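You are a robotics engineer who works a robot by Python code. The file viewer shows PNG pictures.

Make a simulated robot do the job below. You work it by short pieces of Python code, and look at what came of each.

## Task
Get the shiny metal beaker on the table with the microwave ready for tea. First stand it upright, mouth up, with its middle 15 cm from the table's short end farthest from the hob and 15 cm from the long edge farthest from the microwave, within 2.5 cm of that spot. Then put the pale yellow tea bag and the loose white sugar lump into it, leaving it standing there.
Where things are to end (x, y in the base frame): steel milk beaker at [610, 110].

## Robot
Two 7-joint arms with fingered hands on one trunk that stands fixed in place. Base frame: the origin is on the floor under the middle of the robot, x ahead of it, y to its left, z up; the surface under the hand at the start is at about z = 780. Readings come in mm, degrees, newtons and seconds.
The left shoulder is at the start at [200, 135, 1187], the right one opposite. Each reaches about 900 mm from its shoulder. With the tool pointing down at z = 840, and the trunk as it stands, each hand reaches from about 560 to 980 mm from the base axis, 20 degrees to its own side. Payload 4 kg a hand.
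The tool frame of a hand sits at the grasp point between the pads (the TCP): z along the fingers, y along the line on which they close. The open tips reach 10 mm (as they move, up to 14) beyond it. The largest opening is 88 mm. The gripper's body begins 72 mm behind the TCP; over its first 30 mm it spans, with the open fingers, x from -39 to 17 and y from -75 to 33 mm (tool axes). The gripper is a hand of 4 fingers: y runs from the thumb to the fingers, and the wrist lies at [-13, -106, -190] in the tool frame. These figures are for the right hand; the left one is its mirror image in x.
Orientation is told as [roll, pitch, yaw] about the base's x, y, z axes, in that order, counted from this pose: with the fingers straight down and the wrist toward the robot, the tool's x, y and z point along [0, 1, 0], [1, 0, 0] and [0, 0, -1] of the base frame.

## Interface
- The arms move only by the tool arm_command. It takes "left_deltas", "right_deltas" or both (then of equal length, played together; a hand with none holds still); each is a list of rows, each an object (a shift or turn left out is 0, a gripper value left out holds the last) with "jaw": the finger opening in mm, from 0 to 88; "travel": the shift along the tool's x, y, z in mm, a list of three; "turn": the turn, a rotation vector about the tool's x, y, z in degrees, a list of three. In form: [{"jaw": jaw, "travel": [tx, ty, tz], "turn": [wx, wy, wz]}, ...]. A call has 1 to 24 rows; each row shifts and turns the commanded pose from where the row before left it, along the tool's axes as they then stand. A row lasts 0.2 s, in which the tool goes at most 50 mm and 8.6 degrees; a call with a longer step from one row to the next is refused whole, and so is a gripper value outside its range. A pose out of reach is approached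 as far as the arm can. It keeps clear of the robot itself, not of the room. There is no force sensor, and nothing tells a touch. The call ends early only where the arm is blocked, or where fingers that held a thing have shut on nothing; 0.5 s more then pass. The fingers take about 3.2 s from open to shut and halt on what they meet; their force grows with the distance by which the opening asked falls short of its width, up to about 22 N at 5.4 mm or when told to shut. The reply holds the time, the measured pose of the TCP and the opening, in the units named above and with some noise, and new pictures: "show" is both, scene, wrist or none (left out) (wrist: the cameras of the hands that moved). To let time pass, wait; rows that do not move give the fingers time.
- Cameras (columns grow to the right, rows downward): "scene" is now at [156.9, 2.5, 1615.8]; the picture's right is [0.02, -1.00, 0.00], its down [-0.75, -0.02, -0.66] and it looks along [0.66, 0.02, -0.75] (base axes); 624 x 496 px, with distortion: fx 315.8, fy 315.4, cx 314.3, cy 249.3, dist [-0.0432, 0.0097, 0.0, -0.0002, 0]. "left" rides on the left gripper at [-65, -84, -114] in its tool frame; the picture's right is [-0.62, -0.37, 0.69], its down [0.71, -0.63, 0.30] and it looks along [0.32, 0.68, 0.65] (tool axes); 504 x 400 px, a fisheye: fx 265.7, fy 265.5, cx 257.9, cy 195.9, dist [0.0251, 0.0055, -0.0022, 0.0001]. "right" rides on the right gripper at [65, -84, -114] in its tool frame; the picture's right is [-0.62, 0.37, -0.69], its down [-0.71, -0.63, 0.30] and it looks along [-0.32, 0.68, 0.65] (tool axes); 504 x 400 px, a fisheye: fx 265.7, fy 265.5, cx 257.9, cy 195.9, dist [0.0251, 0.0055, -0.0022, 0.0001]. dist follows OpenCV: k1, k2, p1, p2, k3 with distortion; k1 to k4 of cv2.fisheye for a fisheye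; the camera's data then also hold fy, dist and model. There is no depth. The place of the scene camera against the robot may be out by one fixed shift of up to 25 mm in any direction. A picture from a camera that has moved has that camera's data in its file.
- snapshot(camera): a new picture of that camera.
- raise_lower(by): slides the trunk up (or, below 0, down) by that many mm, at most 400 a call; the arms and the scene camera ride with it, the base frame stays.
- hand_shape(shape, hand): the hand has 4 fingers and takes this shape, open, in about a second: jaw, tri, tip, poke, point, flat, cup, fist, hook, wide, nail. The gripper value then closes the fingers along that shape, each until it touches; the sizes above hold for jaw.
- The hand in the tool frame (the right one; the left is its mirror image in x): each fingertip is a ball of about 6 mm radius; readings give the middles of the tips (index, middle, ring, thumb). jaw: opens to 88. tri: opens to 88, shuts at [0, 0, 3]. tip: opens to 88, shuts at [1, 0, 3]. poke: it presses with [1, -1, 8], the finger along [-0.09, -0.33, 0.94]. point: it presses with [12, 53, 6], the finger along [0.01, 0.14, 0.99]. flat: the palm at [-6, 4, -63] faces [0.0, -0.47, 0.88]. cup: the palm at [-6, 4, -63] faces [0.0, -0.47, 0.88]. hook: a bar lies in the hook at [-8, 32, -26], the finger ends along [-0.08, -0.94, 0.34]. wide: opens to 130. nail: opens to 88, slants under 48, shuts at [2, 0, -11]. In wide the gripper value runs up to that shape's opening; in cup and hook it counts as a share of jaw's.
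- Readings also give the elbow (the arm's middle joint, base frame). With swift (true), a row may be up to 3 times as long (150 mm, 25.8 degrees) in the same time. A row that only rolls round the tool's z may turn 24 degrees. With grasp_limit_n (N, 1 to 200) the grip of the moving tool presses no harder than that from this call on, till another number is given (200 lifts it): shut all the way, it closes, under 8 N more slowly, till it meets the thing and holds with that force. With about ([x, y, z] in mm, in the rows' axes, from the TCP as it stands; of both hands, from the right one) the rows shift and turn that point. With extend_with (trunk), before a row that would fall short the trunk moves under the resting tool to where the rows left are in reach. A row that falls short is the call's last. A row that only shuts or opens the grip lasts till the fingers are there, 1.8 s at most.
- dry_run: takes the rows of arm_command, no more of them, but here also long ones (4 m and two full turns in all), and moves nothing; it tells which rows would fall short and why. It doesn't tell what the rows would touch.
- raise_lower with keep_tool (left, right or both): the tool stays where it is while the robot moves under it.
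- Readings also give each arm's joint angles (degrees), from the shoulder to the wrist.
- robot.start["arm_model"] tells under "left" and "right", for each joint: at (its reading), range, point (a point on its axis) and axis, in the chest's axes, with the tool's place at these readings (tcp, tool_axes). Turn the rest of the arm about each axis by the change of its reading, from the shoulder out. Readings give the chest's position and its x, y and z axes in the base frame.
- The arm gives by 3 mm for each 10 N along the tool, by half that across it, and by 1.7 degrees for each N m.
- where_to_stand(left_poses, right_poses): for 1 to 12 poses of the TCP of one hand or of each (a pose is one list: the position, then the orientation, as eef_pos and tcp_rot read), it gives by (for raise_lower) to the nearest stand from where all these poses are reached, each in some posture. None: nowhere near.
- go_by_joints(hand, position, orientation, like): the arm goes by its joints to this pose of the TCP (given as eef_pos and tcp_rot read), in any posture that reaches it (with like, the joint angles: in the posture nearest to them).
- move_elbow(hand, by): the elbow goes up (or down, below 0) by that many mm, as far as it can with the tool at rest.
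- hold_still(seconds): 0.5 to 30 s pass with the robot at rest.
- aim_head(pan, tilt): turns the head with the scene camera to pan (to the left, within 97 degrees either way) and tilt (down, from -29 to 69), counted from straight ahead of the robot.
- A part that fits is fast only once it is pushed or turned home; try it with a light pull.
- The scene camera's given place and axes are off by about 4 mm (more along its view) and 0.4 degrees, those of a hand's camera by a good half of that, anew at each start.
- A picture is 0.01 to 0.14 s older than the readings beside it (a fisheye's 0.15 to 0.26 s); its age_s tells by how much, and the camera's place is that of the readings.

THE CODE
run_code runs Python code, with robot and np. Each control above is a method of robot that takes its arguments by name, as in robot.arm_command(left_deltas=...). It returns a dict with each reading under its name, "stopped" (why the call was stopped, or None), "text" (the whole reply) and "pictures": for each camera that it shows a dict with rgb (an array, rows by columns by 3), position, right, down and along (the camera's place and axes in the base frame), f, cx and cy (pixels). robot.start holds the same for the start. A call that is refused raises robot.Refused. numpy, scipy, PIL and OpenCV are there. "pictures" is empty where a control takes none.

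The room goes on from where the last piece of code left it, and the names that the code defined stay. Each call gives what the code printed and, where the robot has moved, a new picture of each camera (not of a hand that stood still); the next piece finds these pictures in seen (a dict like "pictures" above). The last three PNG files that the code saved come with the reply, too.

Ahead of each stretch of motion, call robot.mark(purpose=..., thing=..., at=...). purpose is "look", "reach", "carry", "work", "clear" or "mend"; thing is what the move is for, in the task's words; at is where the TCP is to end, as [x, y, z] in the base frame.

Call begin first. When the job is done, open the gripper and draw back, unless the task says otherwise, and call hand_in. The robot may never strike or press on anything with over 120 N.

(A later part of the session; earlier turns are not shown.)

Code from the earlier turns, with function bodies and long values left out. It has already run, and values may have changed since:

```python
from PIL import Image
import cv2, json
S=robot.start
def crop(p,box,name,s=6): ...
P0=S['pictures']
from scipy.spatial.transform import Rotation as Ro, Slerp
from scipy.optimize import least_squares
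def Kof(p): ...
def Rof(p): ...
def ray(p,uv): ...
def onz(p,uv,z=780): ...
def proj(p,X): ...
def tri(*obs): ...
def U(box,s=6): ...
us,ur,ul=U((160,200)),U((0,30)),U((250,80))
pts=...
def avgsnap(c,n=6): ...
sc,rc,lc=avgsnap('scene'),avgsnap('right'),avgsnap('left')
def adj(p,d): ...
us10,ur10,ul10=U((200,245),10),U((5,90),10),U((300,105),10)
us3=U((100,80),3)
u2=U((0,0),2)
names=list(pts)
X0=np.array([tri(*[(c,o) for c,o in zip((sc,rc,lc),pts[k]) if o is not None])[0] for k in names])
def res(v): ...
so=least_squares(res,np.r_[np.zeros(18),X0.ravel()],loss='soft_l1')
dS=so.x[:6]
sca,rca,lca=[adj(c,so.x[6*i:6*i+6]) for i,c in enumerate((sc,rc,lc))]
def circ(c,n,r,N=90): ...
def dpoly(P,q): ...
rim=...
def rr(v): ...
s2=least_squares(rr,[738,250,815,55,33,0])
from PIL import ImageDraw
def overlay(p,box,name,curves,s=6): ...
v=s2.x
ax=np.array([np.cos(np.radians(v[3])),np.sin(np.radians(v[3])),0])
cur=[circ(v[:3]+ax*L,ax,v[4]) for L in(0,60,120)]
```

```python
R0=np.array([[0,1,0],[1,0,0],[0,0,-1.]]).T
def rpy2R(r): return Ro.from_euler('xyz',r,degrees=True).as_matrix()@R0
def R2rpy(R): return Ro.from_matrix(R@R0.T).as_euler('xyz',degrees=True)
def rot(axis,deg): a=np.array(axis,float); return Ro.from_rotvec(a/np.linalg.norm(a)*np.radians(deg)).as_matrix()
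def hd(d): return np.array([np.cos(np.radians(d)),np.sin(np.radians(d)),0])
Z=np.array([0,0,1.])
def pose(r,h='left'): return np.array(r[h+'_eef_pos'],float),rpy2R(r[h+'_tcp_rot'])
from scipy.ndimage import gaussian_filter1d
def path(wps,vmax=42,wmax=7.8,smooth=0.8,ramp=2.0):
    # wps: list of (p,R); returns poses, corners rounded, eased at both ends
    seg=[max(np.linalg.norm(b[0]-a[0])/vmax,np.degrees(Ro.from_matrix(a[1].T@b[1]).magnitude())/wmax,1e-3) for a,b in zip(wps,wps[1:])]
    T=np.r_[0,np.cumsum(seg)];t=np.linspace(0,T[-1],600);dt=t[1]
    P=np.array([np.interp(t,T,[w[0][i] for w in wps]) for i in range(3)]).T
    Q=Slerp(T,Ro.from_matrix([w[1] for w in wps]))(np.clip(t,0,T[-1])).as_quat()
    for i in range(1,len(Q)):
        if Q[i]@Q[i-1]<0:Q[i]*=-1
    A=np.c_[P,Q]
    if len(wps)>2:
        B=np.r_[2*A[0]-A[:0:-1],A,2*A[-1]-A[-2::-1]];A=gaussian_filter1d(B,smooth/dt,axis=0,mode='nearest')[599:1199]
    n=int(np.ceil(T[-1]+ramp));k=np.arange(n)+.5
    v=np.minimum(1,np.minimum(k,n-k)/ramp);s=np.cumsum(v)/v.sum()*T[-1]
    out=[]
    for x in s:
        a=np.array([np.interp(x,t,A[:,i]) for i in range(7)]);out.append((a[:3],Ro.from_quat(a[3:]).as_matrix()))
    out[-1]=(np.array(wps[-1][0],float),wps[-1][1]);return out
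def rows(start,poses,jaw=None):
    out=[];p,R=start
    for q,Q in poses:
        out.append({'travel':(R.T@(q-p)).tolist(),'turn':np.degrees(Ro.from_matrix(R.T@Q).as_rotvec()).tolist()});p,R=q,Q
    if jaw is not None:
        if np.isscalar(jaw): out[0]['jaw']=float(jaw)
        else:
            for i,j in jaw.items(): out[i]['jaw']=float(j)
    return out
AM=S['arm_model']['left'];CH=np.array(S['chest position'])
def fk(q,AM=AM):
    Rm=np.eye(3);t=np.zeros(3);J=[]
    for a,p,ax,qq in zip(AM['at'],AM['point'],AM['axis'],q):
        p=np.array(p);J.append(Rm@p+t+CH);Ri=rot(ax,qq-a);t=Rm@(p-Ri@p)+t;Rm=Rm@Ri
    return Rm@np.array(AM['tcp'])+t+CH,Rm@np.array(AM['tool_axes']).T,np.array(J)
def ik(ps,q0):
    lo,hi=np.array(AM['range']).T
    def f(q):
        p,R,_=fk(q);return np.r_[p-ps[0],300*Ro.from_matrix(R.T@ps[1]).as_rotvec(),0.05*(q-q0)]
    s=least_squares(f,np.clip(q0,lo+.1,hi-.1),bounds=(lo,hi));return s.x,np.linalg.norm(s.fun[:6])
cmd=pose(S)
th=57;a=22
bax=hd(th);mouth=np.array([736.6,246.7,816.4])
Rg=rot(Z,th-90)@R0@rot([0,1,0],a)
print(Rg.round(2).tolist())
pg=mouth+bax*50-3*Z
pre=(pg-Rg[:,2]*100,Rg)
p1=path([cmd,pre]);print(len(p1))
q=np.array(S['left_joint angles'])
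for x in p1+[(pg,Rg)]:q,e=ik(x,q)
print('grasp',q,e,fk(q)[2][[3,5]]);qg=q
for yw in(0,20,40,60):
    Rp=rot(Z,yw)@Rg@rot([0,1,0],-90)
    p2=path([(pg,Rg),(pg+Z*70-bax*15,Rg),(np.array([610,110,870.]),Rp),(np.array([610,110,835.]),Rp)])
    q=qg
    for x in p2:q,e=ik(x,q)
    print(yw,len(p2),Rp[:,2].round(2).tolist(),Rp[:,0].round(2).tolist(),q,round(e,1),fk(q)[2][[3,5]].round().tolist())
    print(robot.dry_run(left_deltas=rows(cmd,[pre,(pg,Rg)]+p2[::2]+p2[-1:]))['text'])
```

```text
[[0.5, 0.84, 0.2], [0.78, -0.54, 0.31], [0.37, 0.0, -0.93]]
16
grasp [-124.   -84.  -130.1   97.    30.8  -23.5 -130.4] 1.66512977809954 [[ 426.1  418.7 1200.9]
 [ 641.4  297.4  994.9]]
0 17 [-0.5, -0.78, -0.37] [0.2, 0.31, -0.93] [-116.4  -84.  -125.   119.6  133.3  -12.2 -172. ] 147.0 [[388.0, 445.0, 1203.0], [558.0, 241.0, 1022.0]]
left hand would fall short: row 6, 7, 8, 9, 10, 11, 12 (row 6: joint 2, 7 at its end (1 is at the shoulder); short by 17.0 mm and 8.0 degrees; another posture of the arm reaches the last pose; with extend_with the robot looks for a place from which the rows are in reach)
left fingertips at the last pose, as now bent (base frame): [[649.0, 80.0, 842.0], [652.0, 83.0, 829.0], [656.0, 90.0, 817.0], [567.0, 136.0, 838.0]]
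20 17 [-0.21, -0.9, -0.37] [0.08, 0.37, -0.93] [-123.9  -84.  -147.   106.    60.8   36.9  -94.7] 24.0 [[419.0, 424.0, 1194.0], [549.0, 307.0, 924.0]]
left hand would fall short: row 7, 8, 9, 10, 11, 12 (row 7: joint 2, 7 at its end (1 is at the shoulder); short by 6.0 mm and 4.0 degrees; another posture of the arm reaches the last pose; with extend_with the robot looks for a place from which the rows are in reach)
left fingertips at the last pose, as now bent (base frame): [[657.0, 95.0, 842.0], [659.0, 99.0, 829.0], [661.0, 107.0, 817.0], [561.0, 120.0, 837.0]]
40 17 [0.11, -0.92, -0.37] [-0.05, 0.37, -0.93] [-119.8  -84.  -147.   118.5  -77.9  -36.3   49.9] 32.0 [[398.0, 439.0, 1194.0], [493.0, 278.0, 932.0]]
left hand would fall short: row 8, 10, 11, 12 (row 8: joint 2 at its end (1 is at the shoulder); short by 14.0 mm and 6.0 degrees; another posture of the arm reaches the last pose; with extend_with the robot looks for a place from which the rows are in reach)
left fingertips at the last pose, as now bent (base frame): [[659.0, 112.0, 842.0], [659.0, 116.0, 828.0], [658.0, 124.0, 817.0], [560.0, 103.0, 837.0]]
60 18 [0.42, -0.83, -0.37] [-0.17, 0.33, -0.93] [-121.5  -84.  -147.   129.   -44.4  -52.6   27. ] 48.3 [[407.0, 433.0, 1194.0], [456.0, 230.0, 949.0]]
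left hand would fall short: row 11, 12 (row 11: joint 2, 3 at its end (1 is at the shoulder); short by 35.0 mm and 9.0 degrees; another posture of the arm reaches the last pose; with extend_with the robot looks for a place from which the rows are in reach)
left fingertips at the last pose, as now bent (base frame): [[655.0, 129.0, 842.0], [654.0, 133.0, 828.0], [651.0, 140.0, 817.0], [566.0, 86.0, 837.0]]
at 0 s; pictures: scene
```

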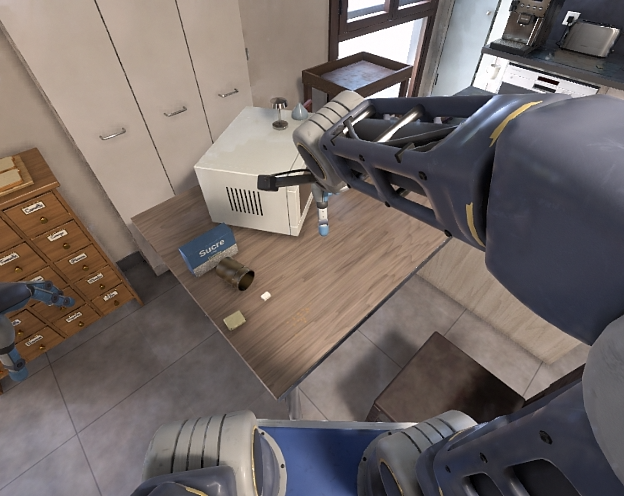

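```python
lo,hi=np.array(AM['range']).T
def ikfix(ps,j3,q0,dz=0):
    def f(q):
        p,R,_=fk(q);return np.r_[p+Z*dz-ps[0],300*Ro.from_matrix(R.T@ps[1]).as_rotvec(),3*(q[2]-j3)]
    s=least_squares(f,q0);q=(s.x+180)%360-180;return q,np.linalg.norm(s.fun)
for dz in(0,-120):
  print('dz',dz)
  for nm,ps in [('pre',pre),('grasp',(pg,Rg))]+[('place%d'%yw,(np.array([610,110,835.]),rot(Z,yw)@Rg@rot([0,1,0],-90))) for yw in(0,30,60)]:
    q=np.array([20,60,0,97,0,20,-100.])
    for j3 in(-20,0,20,40,60,80):
        q,e=ikfix(ps,j3,q,dz);print(nm,q,round(e,1),'OK' if (q>lo).all() and (q<hi).all() else '--',fk(q)[2][3]+Z*dz)
print(robot.where_to_stand(left_poses=[list(pg)+list(R2rpy(Rg)),[610,110,835]+list(R2rpy(rot(Z,30)@Rg@rot([0,1,0],-90)))]))
print(robot.dry_run(left_deltas=rows(cmd,p1)))
```

```text
dz 0
pre [   1.4   54.3  -20.   109.9  133.8   36.1 -177.3] 0.0 -- [ 513.3  155.4 1368.9]
pre [ 17.1  52.1   0.  109.9 142.9  26.5 162.2] 0.0 OK [ 494.1  225.7 1379.2]
pre [ 32.9  54.3  20.  109.9 164.5  20.  129.6] 0.0 -- [ 470.4  294.6 1368.9]
pre [  47.8   61.7   40.   109.9 -160.    20.7   81.7] 0.0 OK [ 440.4  364.4 1332.9]
pre [  60.6   76.    60.   109.9 -136.3   32.2   41.8] 0.0 OK [ 402.7  428.  1256.4]
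pre [  68.5   98.1   80.   109.9 -131.5   51.5   14.7] 0.0 OK [ 364.9  453.3 1130. ]
grasp [   4.9   69.9  -20.    96.7  136.    39.4 -177.6] 0.0 -- [ 548.8  178.  1278. ]
grasp [ 20.   67.4   0.   96.7 141.2  28.7 161. ] 0.0 OK [ 526.7  254.3 1291.2]
grasp [ 35.2  69.9  20.   96.7 159.4  20.5 127.3] 0.0 OK [ 494.5  326.9 1278. ]
grasp [  49.4   77.9   40.    96.7 -164.4   19.6   74.3] 0.0 -- [ 451.9  392.  1234.9]
grasp [  61.4   92.2   60.    96.7 -140.    30.    29.6] 0.0 OK [ 401.   435.6 1154.6]
grasp [  68.7  112.1   80.    96.7 -136.1   46.2    1.2] 0.0 OK [ 355.   431.2 1045.5]
place0 [  8.3  84.5 -20.   87.6  86.4  93.  -96.8] 0.0 OK [ 557.2  200.3 1186.8]
place0 [ 23.7  81.8   0.   87.6  69.6  76.1 -93.2] 0.0 OK [ 532.2  280.9 1201.7]
place0 [ 39.1  84.5  20.   87.6  49.6  61.1 -83.8] 0.0 OK [ 489.7  353.9 1186.7]
place0 [ 53.6  93.   40.   87.6  21.2  50.1 -65.3] 0.0 OK [ 432.5  409.9 1140. ]
place0 [ 65.9 107.5  60.   87.6 -17.1  49.3 -37.6] 0.0 OK [ 368.   431.1 1060.9]
place0 [ 73.6 126.3  80.   87.6 -51.1  62.  -15.3] 0.0 -- [317.1 400.1 968.5]
place30 [   7.2   83.1  -20.   108.8  114.6   95.3 -105.3] 0.0 OK [ 558.3  193.2 1196. ]
place30 [  27.2   79.5    0.   108.8  101.4   74.  -112.2] 0.0 OK [ 522.   300.3 1216. ]
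place30 [  47.2   83.1   20.   108.8   88.5   51.8 -114.3] 0.0 OK [ 456.   392.3 1195.9]
place30 [  67.2   94.8   40.   108.8   65.2   26.7 -105.1] 0.0 OK [ 361.1  455.1 1128.7]
place30 [ 87.2 118.   60.  108.8 -46.3  18.7 -10.4] 0.0 -- [ 248.1  442.9 1001.1]
place30 [107.2 156.5  80.  108.8 -94.5  61.9  12.5] 0.0 -- [195.  277.9 853.7]
place60 [ -5.6  87.5 -20.  124.5 155.2 109.1 -97.5] 0.0 OK [ 561.9  112.4 1168. ]
place60 [  20.6   82.8    0.   124.5  138.    92.6 -122.4] 0.0 OK [ 539.8  262.8 1195.5]
place60 [  46.9   87.5   20.   124.5  128.6   71.  -142.7] 0.0 OK [ 457.3  390.6 1168. ]
place60 [  76.8  105.2   40.   124.5  129.3   40.4 -171.5] 0.0 OK [ 301.5  461.4 1065.1]
place60 [ 111.   138.7   54.5  123.7 -149.4   24.    78.8] 21.6 -- [149.6 353.  901.6]
place60 [ 112.   149.1   65.5  120.9 -129.1   38.2   54.5] 65.0 -- [167.7 307.6 869.7]
dz -120
pre [   1.5   37.3  -20.   112.3  111.3   27.  -157.5] 0.0 OK [ 446.3  154.5 1332.4]
pre [  17.1   35.7    0.   112.3  115.6   17.4 -168.5] 0.0 OK [ 430.2  206.  1338. ]
pre [ 32.7  37.3  20.  112.3 136.4   8.7 164.2] 0.0 OK [ 414.5  257.7 1332.4]
pre [  47.5   42.9   40.   112.3 -139.3    8.3   72.4] 0.0 OK [ 397.8  315.2 1311.8]
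pre [  60.    54.1   60.   112.3 -112.6   22.1   35.4] 0.0 OK [ 379.7  381.7 1263.1]
pre [  67.8   73.6   80.   112.3 -112.    43.5   19.4] 0.0 OK [ 365.5  443.4 1162.8]
grasp [   5.    52.5  -20.   104.5  122.    33.2 -167.7] 0.0 OK [ 505.6  175.  1258.5]
grasp [ 20.   50.5   0.  104.5 127.5  22.3 176.2] 0.0 -- [ 483.9  238.7 1267.8]
grasp [ 35.   52.6  20.  104.5 150.2  13.2 143.1] 0.0 OK [ 459.5  301.3 1258.5]
grasp [  49.1   59.3   40.   104.5 -151.1   13.    72.9] 0.0 OK [ 430.9  365.1 1226.4]
grasp [  61.    72.3   60.   104.5 -124.2   26.5   31.2] 0.0 OK [ 398.1  424.8 1159.1]
grasp [  68.2   92.1   80.   104.5 -122.4   46.4    9.6] 0.0 OK [ 368.4  456.  1047.5]
place0 [  8.2  66.2 -20.  101.5  80.4  92.9 -93.3] 0.0 OK [ 539.1  196.9 1180.9]
place0 [ 23.7  63.7   0.  101.5  68.6  77.6 -89.1] 0.0 OK [ 511.4  271.8 1193.7]
place0 [ 39.2  66.2  20.  101.5  54.5  63.6 -81.1] 0.0 OK [ 474.9  342.9 1180.8]
place0 [ 53.9  74.2  40.  101.5  33.5  51.2 -66. ] 0.0 OK [ 428.8  407.7 1137.9]
place0 [ 66.3  89.   60.  101.5  -0.8  45.  -38.3] 0.0 OK [ 374.8  452.9 1055. ]
place0 [ 74.1 110.1  80.  101.5 -39.5  53.9  -7.3] 0.0 OK [328.2 448.8 937.1]
place30 [   8.7   62.8  -20.   122.9  107.1   90.7 -102.3] 0.0 OK [ 531.4  198.9 1200.6]
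place30 [  27.2   59.9    0.   122.9   99.8   73.  -106.6] 0.0 OK [ 494.6  286.3 1215.4]
place30 [  45.6   62.8   20.   122.9   92.9   55.  -108.8] 0.0 OK [ 445.   367.1 1200.6]
place30 [  63.7   72.6   40.   122.9   82.7   33.6 -107.6] 0.0 OK [ 378.2  440.7 1147.8]
place30 [ 80.5  92.7  60.  122.9  21.8   8.5 -57.5] 0.0 OK [ 291.9  484.3 1031.7]
place30 [ 92.9 125.5  80.  122.9 -85.   37.5  34.8] 0.0 -- [222.6 426.4 852.1]
place60 [  -1.2   65.3  -20.   140.4  144.6  102.5 -102. ] 0.0 OK [ 542.9  141.1 1185.8]
place60 [  20.6   61.9    0.   140.4  138.    88.9 -119. ] 0.0 OK [ 514.5  253.3 1204.3]
place60 [  42.4   65.3   20.   140.4  135.6   73.9 -135. ] 0.0 OK [ 462.   356.4 1185.7]
place60 [  64.7   77.8   40.   140.4  139.1   55.4 -156.9] 0.0 OK [ 375.   449.2 1115.4]
place60 [ 90.4 109.2  60.  140.4 172.2  34.8 145. ] 0.0 -- [230.7 469.9 930.7]
place60 [ 110.9  155.5   76.3  139.4 -137.4   58.8   67. ] 22.2 -- [184.  280.4 735.2]
{'stopped': None, 'text': 'by: 0.0', 'by': 0.0, 'pictures': {}}
{'stopped': None, 'text': 'every row is in reach\nleft fingertips at the last pose, as now bent (base frame): [[782.0, 227.0, 905.0], [790.0, 237.0, 910.0], [797.0, 247.0, 918.0], [701.0, 284.0, 908.0]]', 'every row is in reach': '', 'left fingertips at the last pose, as now bent (base frame)': [[782.0, 227.0, 905.0], [790.0, 237.0, 910.0], [797.0, 247.0, 918.0], [701.0, 284.0, 908.0]], 'pictures': {}}
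at 0 s; pictures: scene
```

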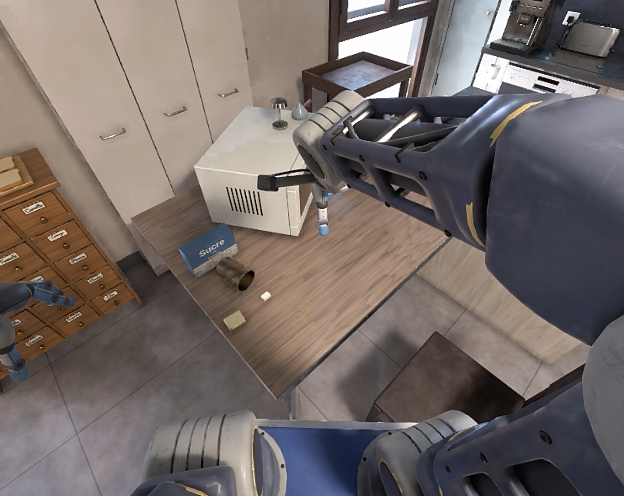

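```python
q0=np.array(S['left_joint angles'])
for j3 in(20,30,40):
    q1,e=ikfix(pre,j3,np.array([47.8,61.7,40,109.9,20,-20.7,-98.3]));print(q1,e)
    for t in np.linspace(0,1,9):
        p,R,J=fk(q0+(q1-q0)*t)
        print(p,'elb',J[3],'wr',J[5],'cam',p+R@[-65,-84,-114],round(dpoly(np.array([cmd[0],pre[0]]),p)))
```

```text
[ 32.9  54.3  20.  109.9 -15.5 -20.  -50.3] 4.020124636525776e-13
[ 326.7  362.5 1265.1] elb [  17.1  129.4 1498.9] wr [ 220.2  374.9 1454.5] cam [ 242.5  297.4 1378.9] 3
[ 374.8  394.1 1263. ] elb [  83.5  132.1 1529.4] wr [ 293.3  366.7 1462.9] cam [ 305.4  306.1 1371.2] 49
[ 432.8  417.9 1249. ] elb [ 153.2  141.8 1545.8] wr [ 369.   359.9 1448.9] cam [ 369.2  315.4 1347.6] 92
[ 497.5  430.5 1218.2] elb [ 222.7  158.3 1547.6] wr [ 440.7  353.5 1413.7] cam [ 430.6  322.2 1308.1] 124
[ 563.4  428.7 1169. ] elb [ 288.9  180.5 1535.2] wr [ 503.2  345.5 1361. ] cam [ 486.5  323.1 1253.9] 138
[ 624.1  410.  1104.6] elb [ 348.8  207.1 1509.5] wr [ 553.1  333.9 1295.8] cam [ 534.   314.6 1188.6] 131
[ 674.9  373.3 1032.5] elb [ 400.   236.3 1472. ] wr [ 588.9  317.1 1224.4] cam [ 571.2  294.1 1117.6] 103
[714.2 320.5 962.9] elb [ 440.9  266.1 1424.4] wr [ 611.1  294.  1152.8] cam [ 598.1  260.9 1048.1] 57
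[743.4 257.2 906.1] elb [ 470.4  294.6 1368.9] wr [ 622.2  265.1 1086.7] cam [616.9 216.6 987.5] 0
[ 40.5  57.3  30.  109.9   1.7 -19.  -73.5] 1.1809230372693138e-10
[ 326.7  362.5 1265.1] elb [  17.1  129.4 1498.9] wr [ 220.2  374.9 1454.5] cam [ 242.5  297.4 1378.9] 3
[ 380.4  390.2 1264.5] elb [  86.3  130.2 1530.4] wr [ 296.4  364.5 1463.7] cam [ 307.1  304.1 1371.7] 50
[ 442.8  410.  1247.4] elb [ 158.6  140.6 1546.5] wr [ 375.   357.1 1447.3] cam [ 372.5  312.3 1346.2] 91
[ 509.1  419.1 1210.3] elb [ 229.7  160.2 1547. ] wr [ 448.1  351.1 1407.9] cam [ 434.3  318.7 1303. ] 118
[ 573.   414.4 1154.3] elb [ 295.7  187.6 1532.4] wr [ 510.1  343.9 1350.5] cam [ 488.9  319.4 1244.7] 126
[ 629.3  393.9 1085.8] elb [ 353.4  220.8 1504. ] wr [ 557.7  332.8 1282.1] cam [ 533.8  310.5 1176.4] 114
[ 675.5  357.7 1014.7] elb [ 400.3  257.3 1463.4] wr [ 590.5  315.8 1210.7] cam [ 568.5  289.9 1105.4] 85
[712.4 309.5 951.9] elb [ 434.8  294.4 1412.9] wr [ 610.7  292.7 1143.6] cam [ 595.   257.4 1040. ] 44
[743.4 257.2 906.1] elb [ 456.4  329.5 1354.8] wr [ 622.2  265.1 1086.7] cam [616.9 216.6 987.5] 0
[ 47.8  61.7  40.  109.9  20.  -20.7 -98.3] 5.6930896700562937e-11
[ 326.7  362.5 1265.1] elb [  17.1  129.4 1498.9] wr [ 220.2  374.9 1454.5] cam [ 242.5  297.4 1378.9] 3
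[ 387.4  387.2 1265.8] elb [  90.2  128.8 1531.6] wr [ 300.6  362.6 1463.9] cam [ 310.   302.7 1371.3] 53
[ 455.6  403.7 1244.7] elb [ 166.1  140.6 1547.3] wr [ 382.8  354.8 1443.9] cam [ 378.   310.6 1342.6] 93
[ 524.4  409.4 1200.4] elb [ 239.5  164.1 1545.7] wr [ 457.6  349.3 1398.6] cam [ 440.9  317.2 1294.1] 115
[ 587.   401.3 1137.2] elb [ 305.6  197.4 1527.9] wr [ 518.5  342.6 1335.3] cam [ 494.4  317.5 1230.3] 117
[ 639.2  378.1 1064.9] elb [ 360.7  237.6 1495.3] wr [ 563.   331.1 1263.4] cam [ 536.7  307.4 1158.6] 100
[680.6 341.4 995.8] elb [ 402.1  281.2 1450.2] wr [ 592.4  313.2 1192.8] cam [ 568.7  285.1 1088.4] 68
[714.1 297.7 940.8] elb [ 428.7  324.7 1395.2] wr [ 610.4  289.8 1132. ] cam [ 593.9  252.8 1029.1] 32
[743.4 257.2 906.1] elb [ 440.4  364.4 1332.9] wr [ 622.2  265.1 1086.7] cam [616.9 216.6 987.5] 0
at 0 s; pictures: none, as the robot has not moved
```

```python
robot.mark(purpose="reach",thing="shiny metal beaker",at=pg.round(1).tolist())
r=robot.go_by_joints(hand='left',position=pre[0].tolist(),orientation=R2rpy(Rg).tolist(),like=[47.8,61.7,40,109.9,20,-20.7,-98.3])
print(r['text']);cmd=pre;print(pre[0],R2rpy(Rg))
```

```text
clock: 4.9
left_eef_pos: [745.0, 257.9, 905.5]
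left_tcp_rot: [21.9, -0.1, -33.0]
left_grip_width: 87.8
left_shape: jaw
left_fingertips: [[-5.4, 48.8, 2.5], [9.9, 49.6, 3.1], [23.3, 49.9, -0.4], [-0.1, -50.1, 0.2]]
left_joint angles: [46.3, 60.3, 37.8, 110.1, 15.5, -19.9, -92.4]
left_elbow: [442.4, 355.4, 1340.0]
right_eef_pos: [565.4, 4.4, 1272.7]
right_tcp_rot: [0.0, 0.1, 0.0]
right_grip_width: 87.7
right_shape: jaw
right_fingertips: [[4.8, 48.8, 2.0], [-8.8, 49.7, 3.6], [-23.5, 49.8, 0.0], [0.2, -50.2, 1.2]]
right_joint angles: [-20.2, -9.5, 5.1, 121.5, -24.3, 36.3, 41.0]
right_elbow: [177.0, -140.6, 1546.2]
trunk travel left (down, up): [-642.0, 128.0]
chest position: [200.7, 0.8, 1186.6]
chest axes: [[1.0, 0.0, -0.0013], [0.0, 1.0, -0.0003], [0.0013, 0.0003, 1.0]]
head pan, tilt: [1.3, 48.6]
[743.4 257.2 906.1] [ 22.   0. -33.]
at 5 s; pictures: scene, left
```

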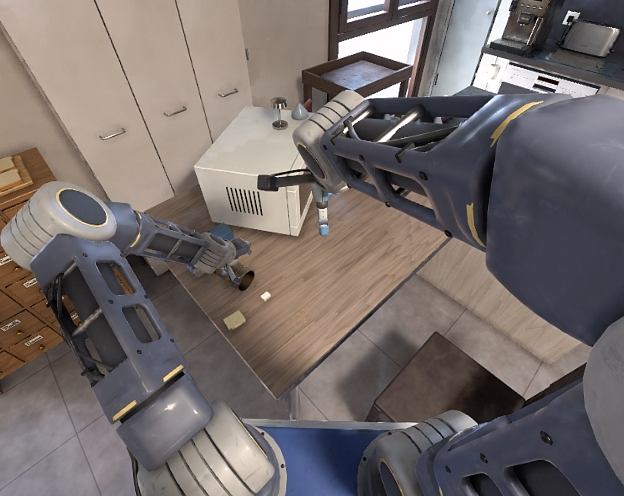

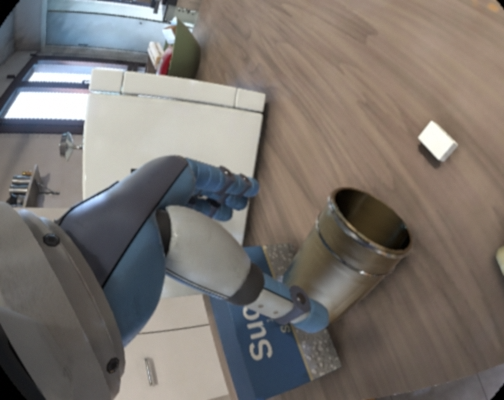

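```python
L1=seen['left'];print(L1['position'])
R1=robot.snapshot(camera='right')['pictures']['right']
cur=[circ(mouth+bax*L,bax,36.5) for L in(0,50,105)]
tips=[pose(r)[0]+pose(r)[1]@np.array(t) for t in r['left_fingertips']]
overlay(L1,(230,110,470,350),'a.png',cur+[[t] for t in tips],5)
crop(L1,(270,170,430,330),'b.png',7)
overlay(R1,(0,50,140,200),'c.png',cur+[[t] for t in tips],6)
```

```text
[617.5 217.5 988.6]
at 5 s; pictures: a.png, b.png, c.png
```

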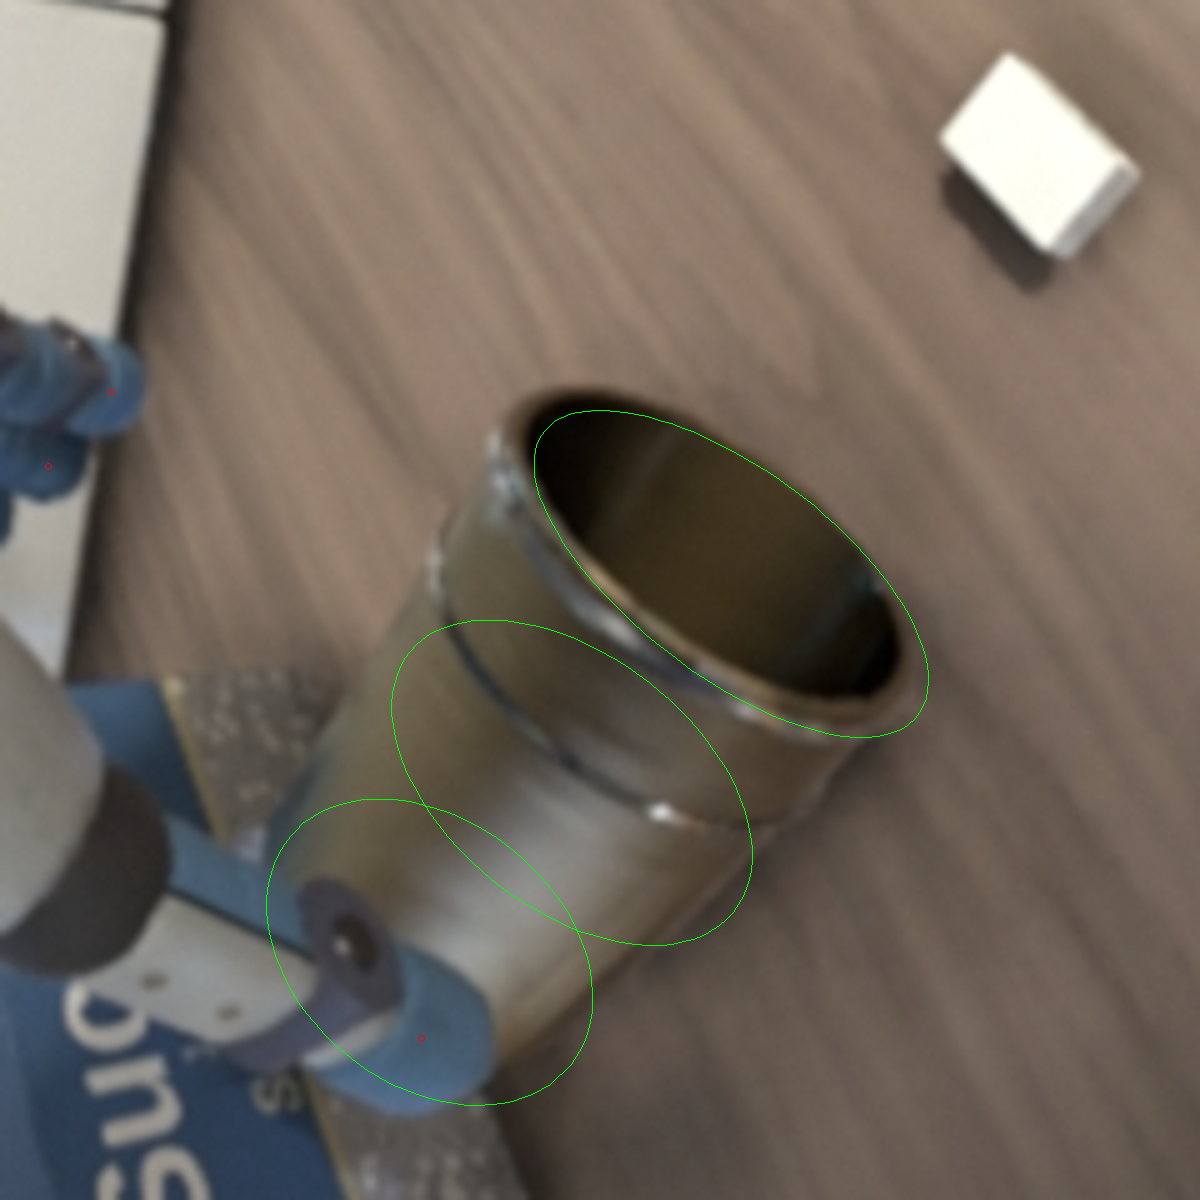

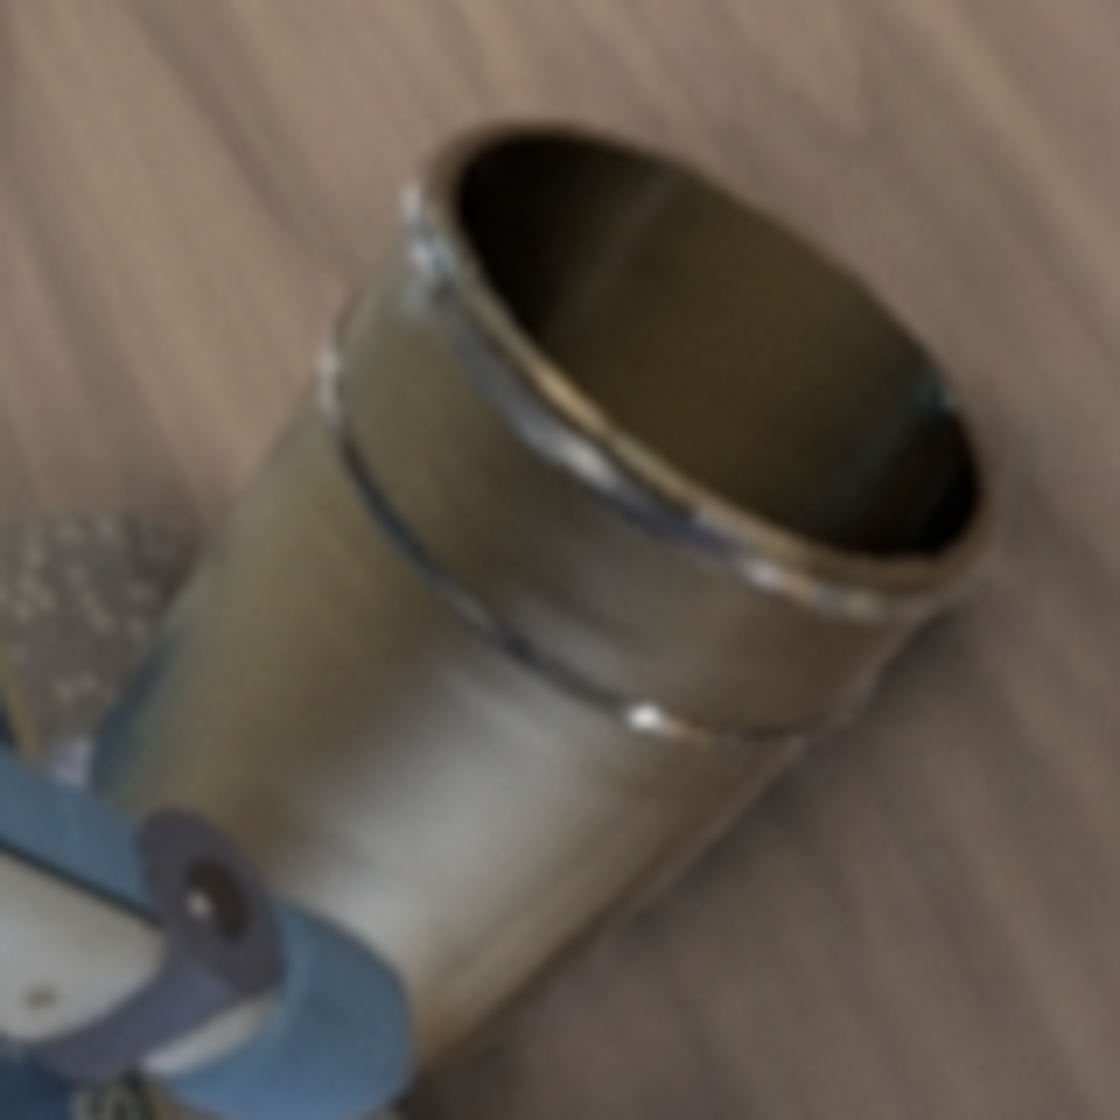

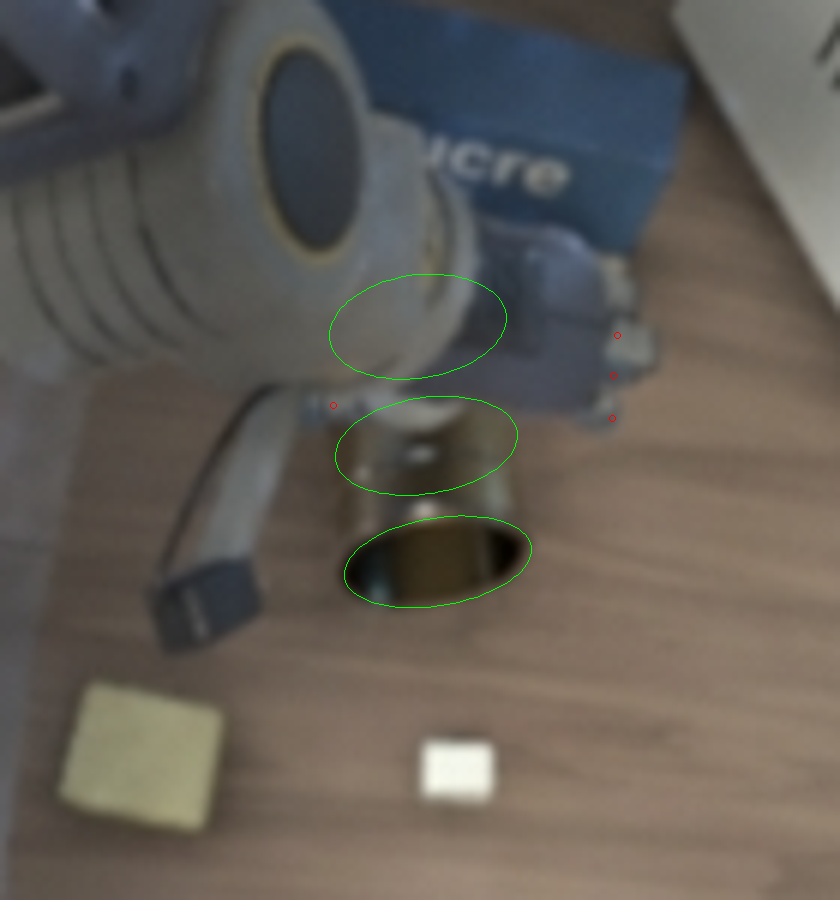

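```python
ub=U((270,170),7);ua=U((230,110),5)
def adjl(p,d,e=np.zeros(6)):
    Rm=Rof(p);return adj(p,np.r_[Rm@d[:3],Rm@d[3:]]+e)
inner=[[us10(*x) for x in[(515,256),(543,290),(526,360),(482,423),(425,459),(385,415),(408,342),(455,285)]],
[ur10(*x) for x in[(523,555),(590,611),(700,597),(788,558),(821,515),(770,481),(680,473),(572,505)]],
[ul10(*x) for x in[(393,138),(448,192),(493,280),(509,360),(490,381),(447,330),(408,255),(383,175)]],
[ub(*x) for x in[(457,195),(480,148),(540,130),(620,148),(720,195),(820,260),(910,350),(965,435),(980,500),(950,548),(880,558),(790,532),(700,485),(610,420),(530,335),(475,255)]]]
sil=[ub(*x) for x in[(290,430),(250,490),(210,555),(165,625),(120,695),(790,770),(720,830),(640,895),(560,962),(470,1032)]]
outer=[ub(*x) for x in[(408,215),(435,155),(500,120),(995,520),(960,590)]]
obs={k:list(v)+[None] for k,v in pts.items() if k not in('mouth','sugar')}
obs['boxBLnear'][3]=(340.5,365.5)
names=list(obs)
X0=np.array([tri(*[(c,o) for c,o in zip((sca,rca,lca,L1),obs[k]) if o is not None])[0] for k in names])
def cams_of(v): return [adj(sc,v[:6]),adj(rc,v[6:12]),adjl(lc,v[12:18],v[18:24]),adjl(L1,v[12:18],v[24:30])]
def res(v):
    cams=cams_of(v);b=v[30:39];X=v[39:].reshape(-1,3);r=[]
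    for k,x in zip(names,X):
        for c,o in zip(cams,obs[k]):
            if o is not None: r+=list((proj(c,x)[0]-o)/0.7)
        if k in('corner','boxBLnear','boxBRnear'): r.append((x[2]-b[8])/1.5)
    n=hd(b[3])+Z*b[5];C=circ(b[:3],n,b[4],200)
    for c,qs in zip(cams,inner):
        Pp=proj(c,C);r+=[cv2.pointPolygonTest(Pp.astype(np.float32),q,False)*dpoly(Pp,np.array(q))/.6 for q in qs]
    for q in sil:
        o,d=ray(cams[3],q);m=np.cross(d,n);r.append((abs((o-b[:3])@m)/np.linalg.norm(m)-b[6])/.7)
    r+=[b[5]/.02,(b[2]-b[8]-b[6]-1.5)/1,(b[8]-780)/4,b[7]]
    sg=np.array([1,1,1,.1,.1,.1])
    r+=list(v[:3]/14)+list(v[3:6]/.3)+list(v[6:12]/sg/2)+list(v[12:18]/sg/1.7)+list(v[18:24]/sg/.7)+list(v[24:30]/sg/.7)
    return np.array(r)
so=least_squares(res,np.r_[dS,np.zeros(24),736,245,816,57,33,0,35,0,780,X0.ravel()],loss='soft_l1')
print(so.cost,so.x[:30].reshape(5,6).round(2).tolist(),so.x[30:39].round(2).tolist())
for k,x in zip(names,so.x[39:].reshape(-1,3)): print(k,x)
sca,rca,lca,L1a=cams_of(so.x);dL=so.x[12:18];dS=so.x[:6];dR=so.x[6:12];b=so.x[30:39]
print('sugar top',[onz(L1a,ua(*x),b[8]+12) for x in[(1007,53),(940,138),(1050,250),(1124,163)]])
print(tri((sca,pts['sugar'][0]),(rca,pts['sugar'][1]),(lca,pts['sugar'][2]),(L1a,ua(1038,156))))
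cur=[circ(b[:3],hd(b[3]),b[4])]+[circ(b[:3]+(hd(b[3])+Z*b[5])*L,hd(b[3]),b[6]) for L in(50,105)]
overlay(L1a,(230,110,470,350),'a.png',cur,4);overlay(sca,(200,245,270,305),'b.png',cur,12);overlay(rca,(40,80,100,160),'c.png',cur,10)
```

```text
22.715250083098912 [[1.75, 9.04, 8.94, 0.14, -0.17, 0.2], [1.41, -0.96, -0.1, -0.28, -0.08, -0.08], [1.22, 0.48, -1.22, 0.1, 0.11, 0.01], [0.06, -0.12, 0.08, -0.01, -0.01, -0.02], [-0.22, 0.22, -0.1, -0.0, 0.01, 0.01]] [737.34, 243.48, 817.22, 56.81, 34.73, 0.03, 35.56, 0.0, 780.27]
teaC [611.7 261.8 791.9]
tea1 [646.5 255.3 791.9]
tea2 [610.5 225.9 793.6]
tea3 [579.1 269.5 790.7]
tea4 [614.8 297.4 788.1]
boxTLfar [806.2 460.7 889.2]
boxTRfar [921.3 340.7 894.3]
boxBLnear [770.5 423.  780.7]
boxBRnear [889.  305.7 780.4]
mw [1028.5  431.5  793.8]
corner [396.8 114.7 780. ]
mw2 [961.1  96.  792.3]
mw3 [1030.3  431.2 1039.4]
sugar top [array([705.3, 166.4, 792.3]), array([717.2, 179.2, 792.3]), array([697.4, 196.5, 792.3]), array([685.8, 183.7, 792.3])]
(array([700.9, 181.1, 790.4]), array([0.4, 0.1, 0.9, 1. ]))
at 5 s; pictures: a.png, b.png, c.png
```

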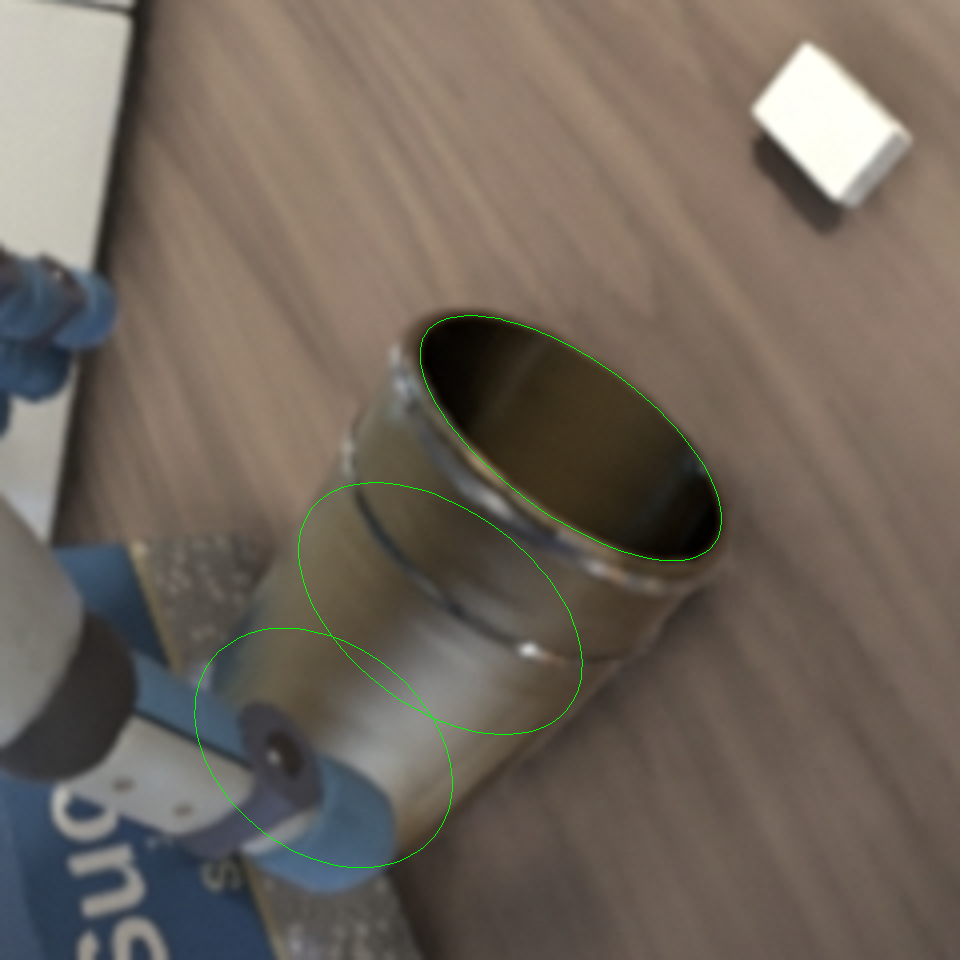

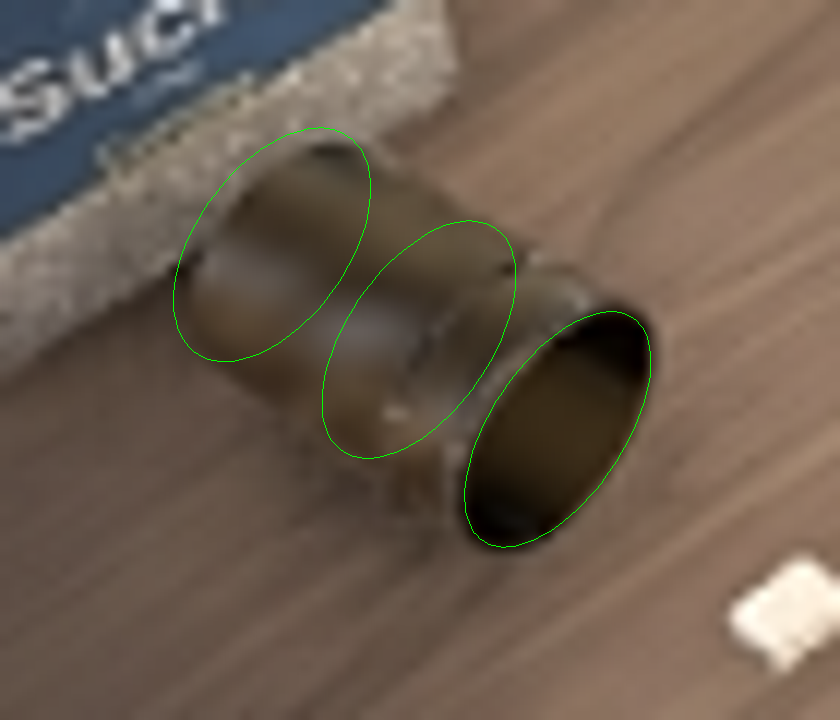

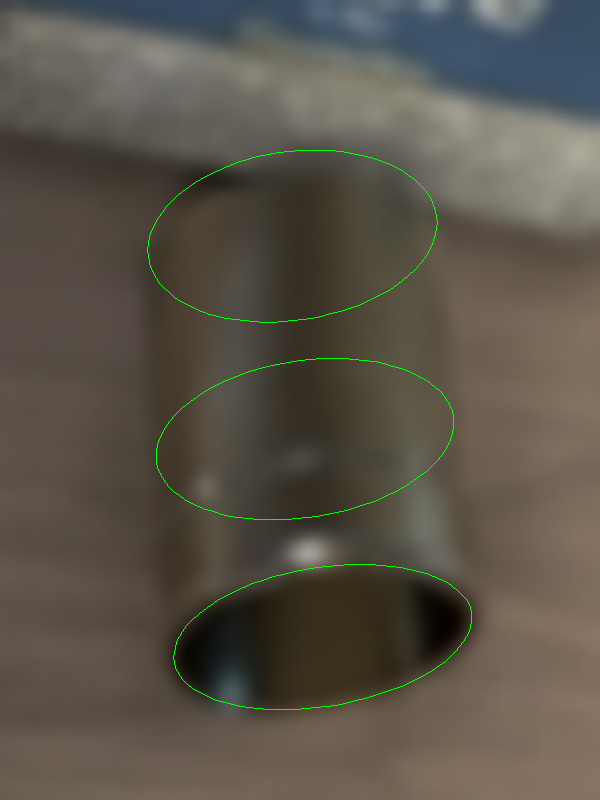

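```python
def brief(r,h='left'):
    print('t',r['clock'],'stopped',r['stopped'])
    for k in('eef_pos','tcp_rot','grip_width','fingertips','joint angles','elbow'):print(' ',k,r[h+'_'+k])
    print('  chest',r['chest position'],'cmd',cmd[0],R2rpy(cmd[1]))
def go(poses,jaw=None,extra=[],**kw):
    global cmd
    rw=rows(cmd,poses,jaw)+extra
    r=robot.arm_command(left_deltas=rw,**kw)
    cmd=poses[-1];brief(r)
    if r['stopped'] or 'short' in r['text']: print(r['text'])
    return r
mouth=b[:3].copy();bax=hd(56.8)
pg=mouth+bax*50;pg[2]=812.5
robot.mark(purpose="reach",thing="shiny metal beaker",at=pg.round(1).tolist())
r=go(path([cmd,(pg-Rg[:,2]*50,Rg),(pg,Rg)],vmax=24),extra=[{'jaw':0}])
```

```text
t 8.2 stopped None
  eef_pos [764.9, 286.2, 811.7]
  tcp_rot [21.9, -0.1, -33.0]
  grip_width 67.5
  fingertips [[-3.6, 38.6, 2.9], [9.4, 39.4, 3.1], [23.0, 40.3, 0.1], [-0.5, -40.8, 3.3]]
  joint angles [46.8, 76.1, 36.5, 96.7, 8.8, -19.1, -95.7]
  elbow [458.8, 382.7, 1246.0]
  chest [201.2, 0.2, 1186.6] cmd [764.7 285.3 812.5] [ 22.   0. -33.]
at 8 s; pictures: scene, left
```

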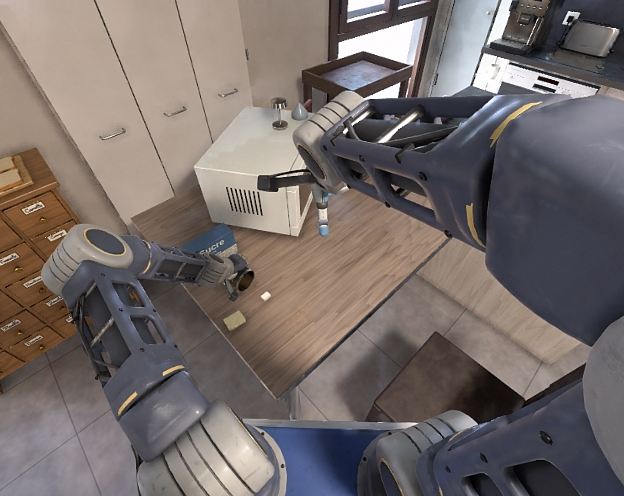

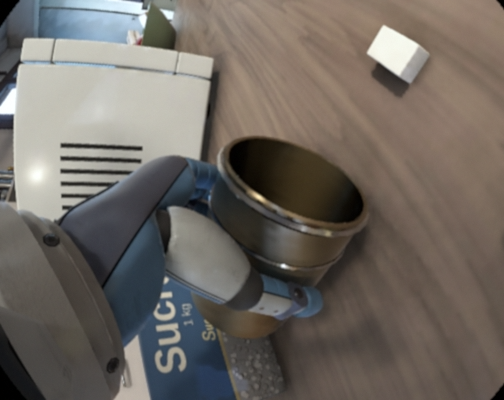

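```python
L2=seen['left'];L2a=adjl(L2,dL);r2=r
cur=[circ(b[:3],hd(b[3]),b[4])]+[circ(b[:3]+hd(b[3])*L,hd(b[3]),b[6]) for L in(50,100)]
overlay(L2a,(180,120,400,350),'a.png',cur,5);crop(L2,(355,15,440,105),'b.png',10)
def boxd(p):
    u=np.array([.7106,-.7036,0]);n=np.array([.7036,.7106,0]);d=p-np.array([770.5,423,780])
    c=np.array([d@u,d@n,d[2]]);return np.linalg.norm(c-np.clip(c,0,[167,52,113]))
for yw in(0,15,30):
    Rp=rot(Z,yw)@Rg@rot([0,1,0],-90)
    Rm=Slerp([0,1],Ro.from_matrix([Rg,Rp]))(0.12).as_matrix()
    p2=path([cmd,(pg+Z*60-bax*20,Rm),(np.array([610,110,860.]),Rp)],vmax=30,wmax=7)
    q=np.array(r['left_joint angles']);mn=[]
    for x in p2:
        q,e=ik(x,q);J=fk(q)[2];mn.append((boxd(J[5]),boxd(x[0]+x[1]@[25,0,-70]),e))
    print(yw,len(p2),q,np.min(mn,0),np.max(mn,0)[2])
    print(robot.dry_run(left_deltas=rows(cmd,p2+[(np.array([610,110,828.]),Rp),(np.array([610,110,828.])-Rp[:,2]*60,Rp)]))['text'])
```

```text
0 16 [ 50.9  86.8  35.8  91.1  30.4  51.6 -70.3] [179.  105.6   0. ] 0.008073190149367908
every row is in reach
left fingertips at the last pose, as now bent (base frame): [[671.0, 132.0, 853.0], [673.0, 136.0, 841.0], [679.0, 142.0, 829.0], [604.0, 176.0, 850.0]]
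15 16 [ 62.8  90.9  42.7 102.1  33.8  34.3 -74.2] [210.2 105.6   0. ] 0.0061443491086881075
every row is in reach
left fingertips at the last pose, as now bent (base frame): [[663.0, 147.0, 853.0], [664.0, 152.0, 841.0], [668.0, 159.0, 829.0], [587.0, 173.0, 850.0]]
30 16 [ 77.2 101.3  51.  112.3  32.1  14.  -77.2] [210.5 105.7   0. ] 0.0043832023811013025
every row is in reach
left fingertips at the last pose, as now bent (base frame): [[652.0, 159.0, 853.0], [652.0, 164.0, 841.0], [653.0, 172.0, 829.0], [572.0, 165.0, 850.0]]
at 8 s; pictures: scene, a.png, b.png
```

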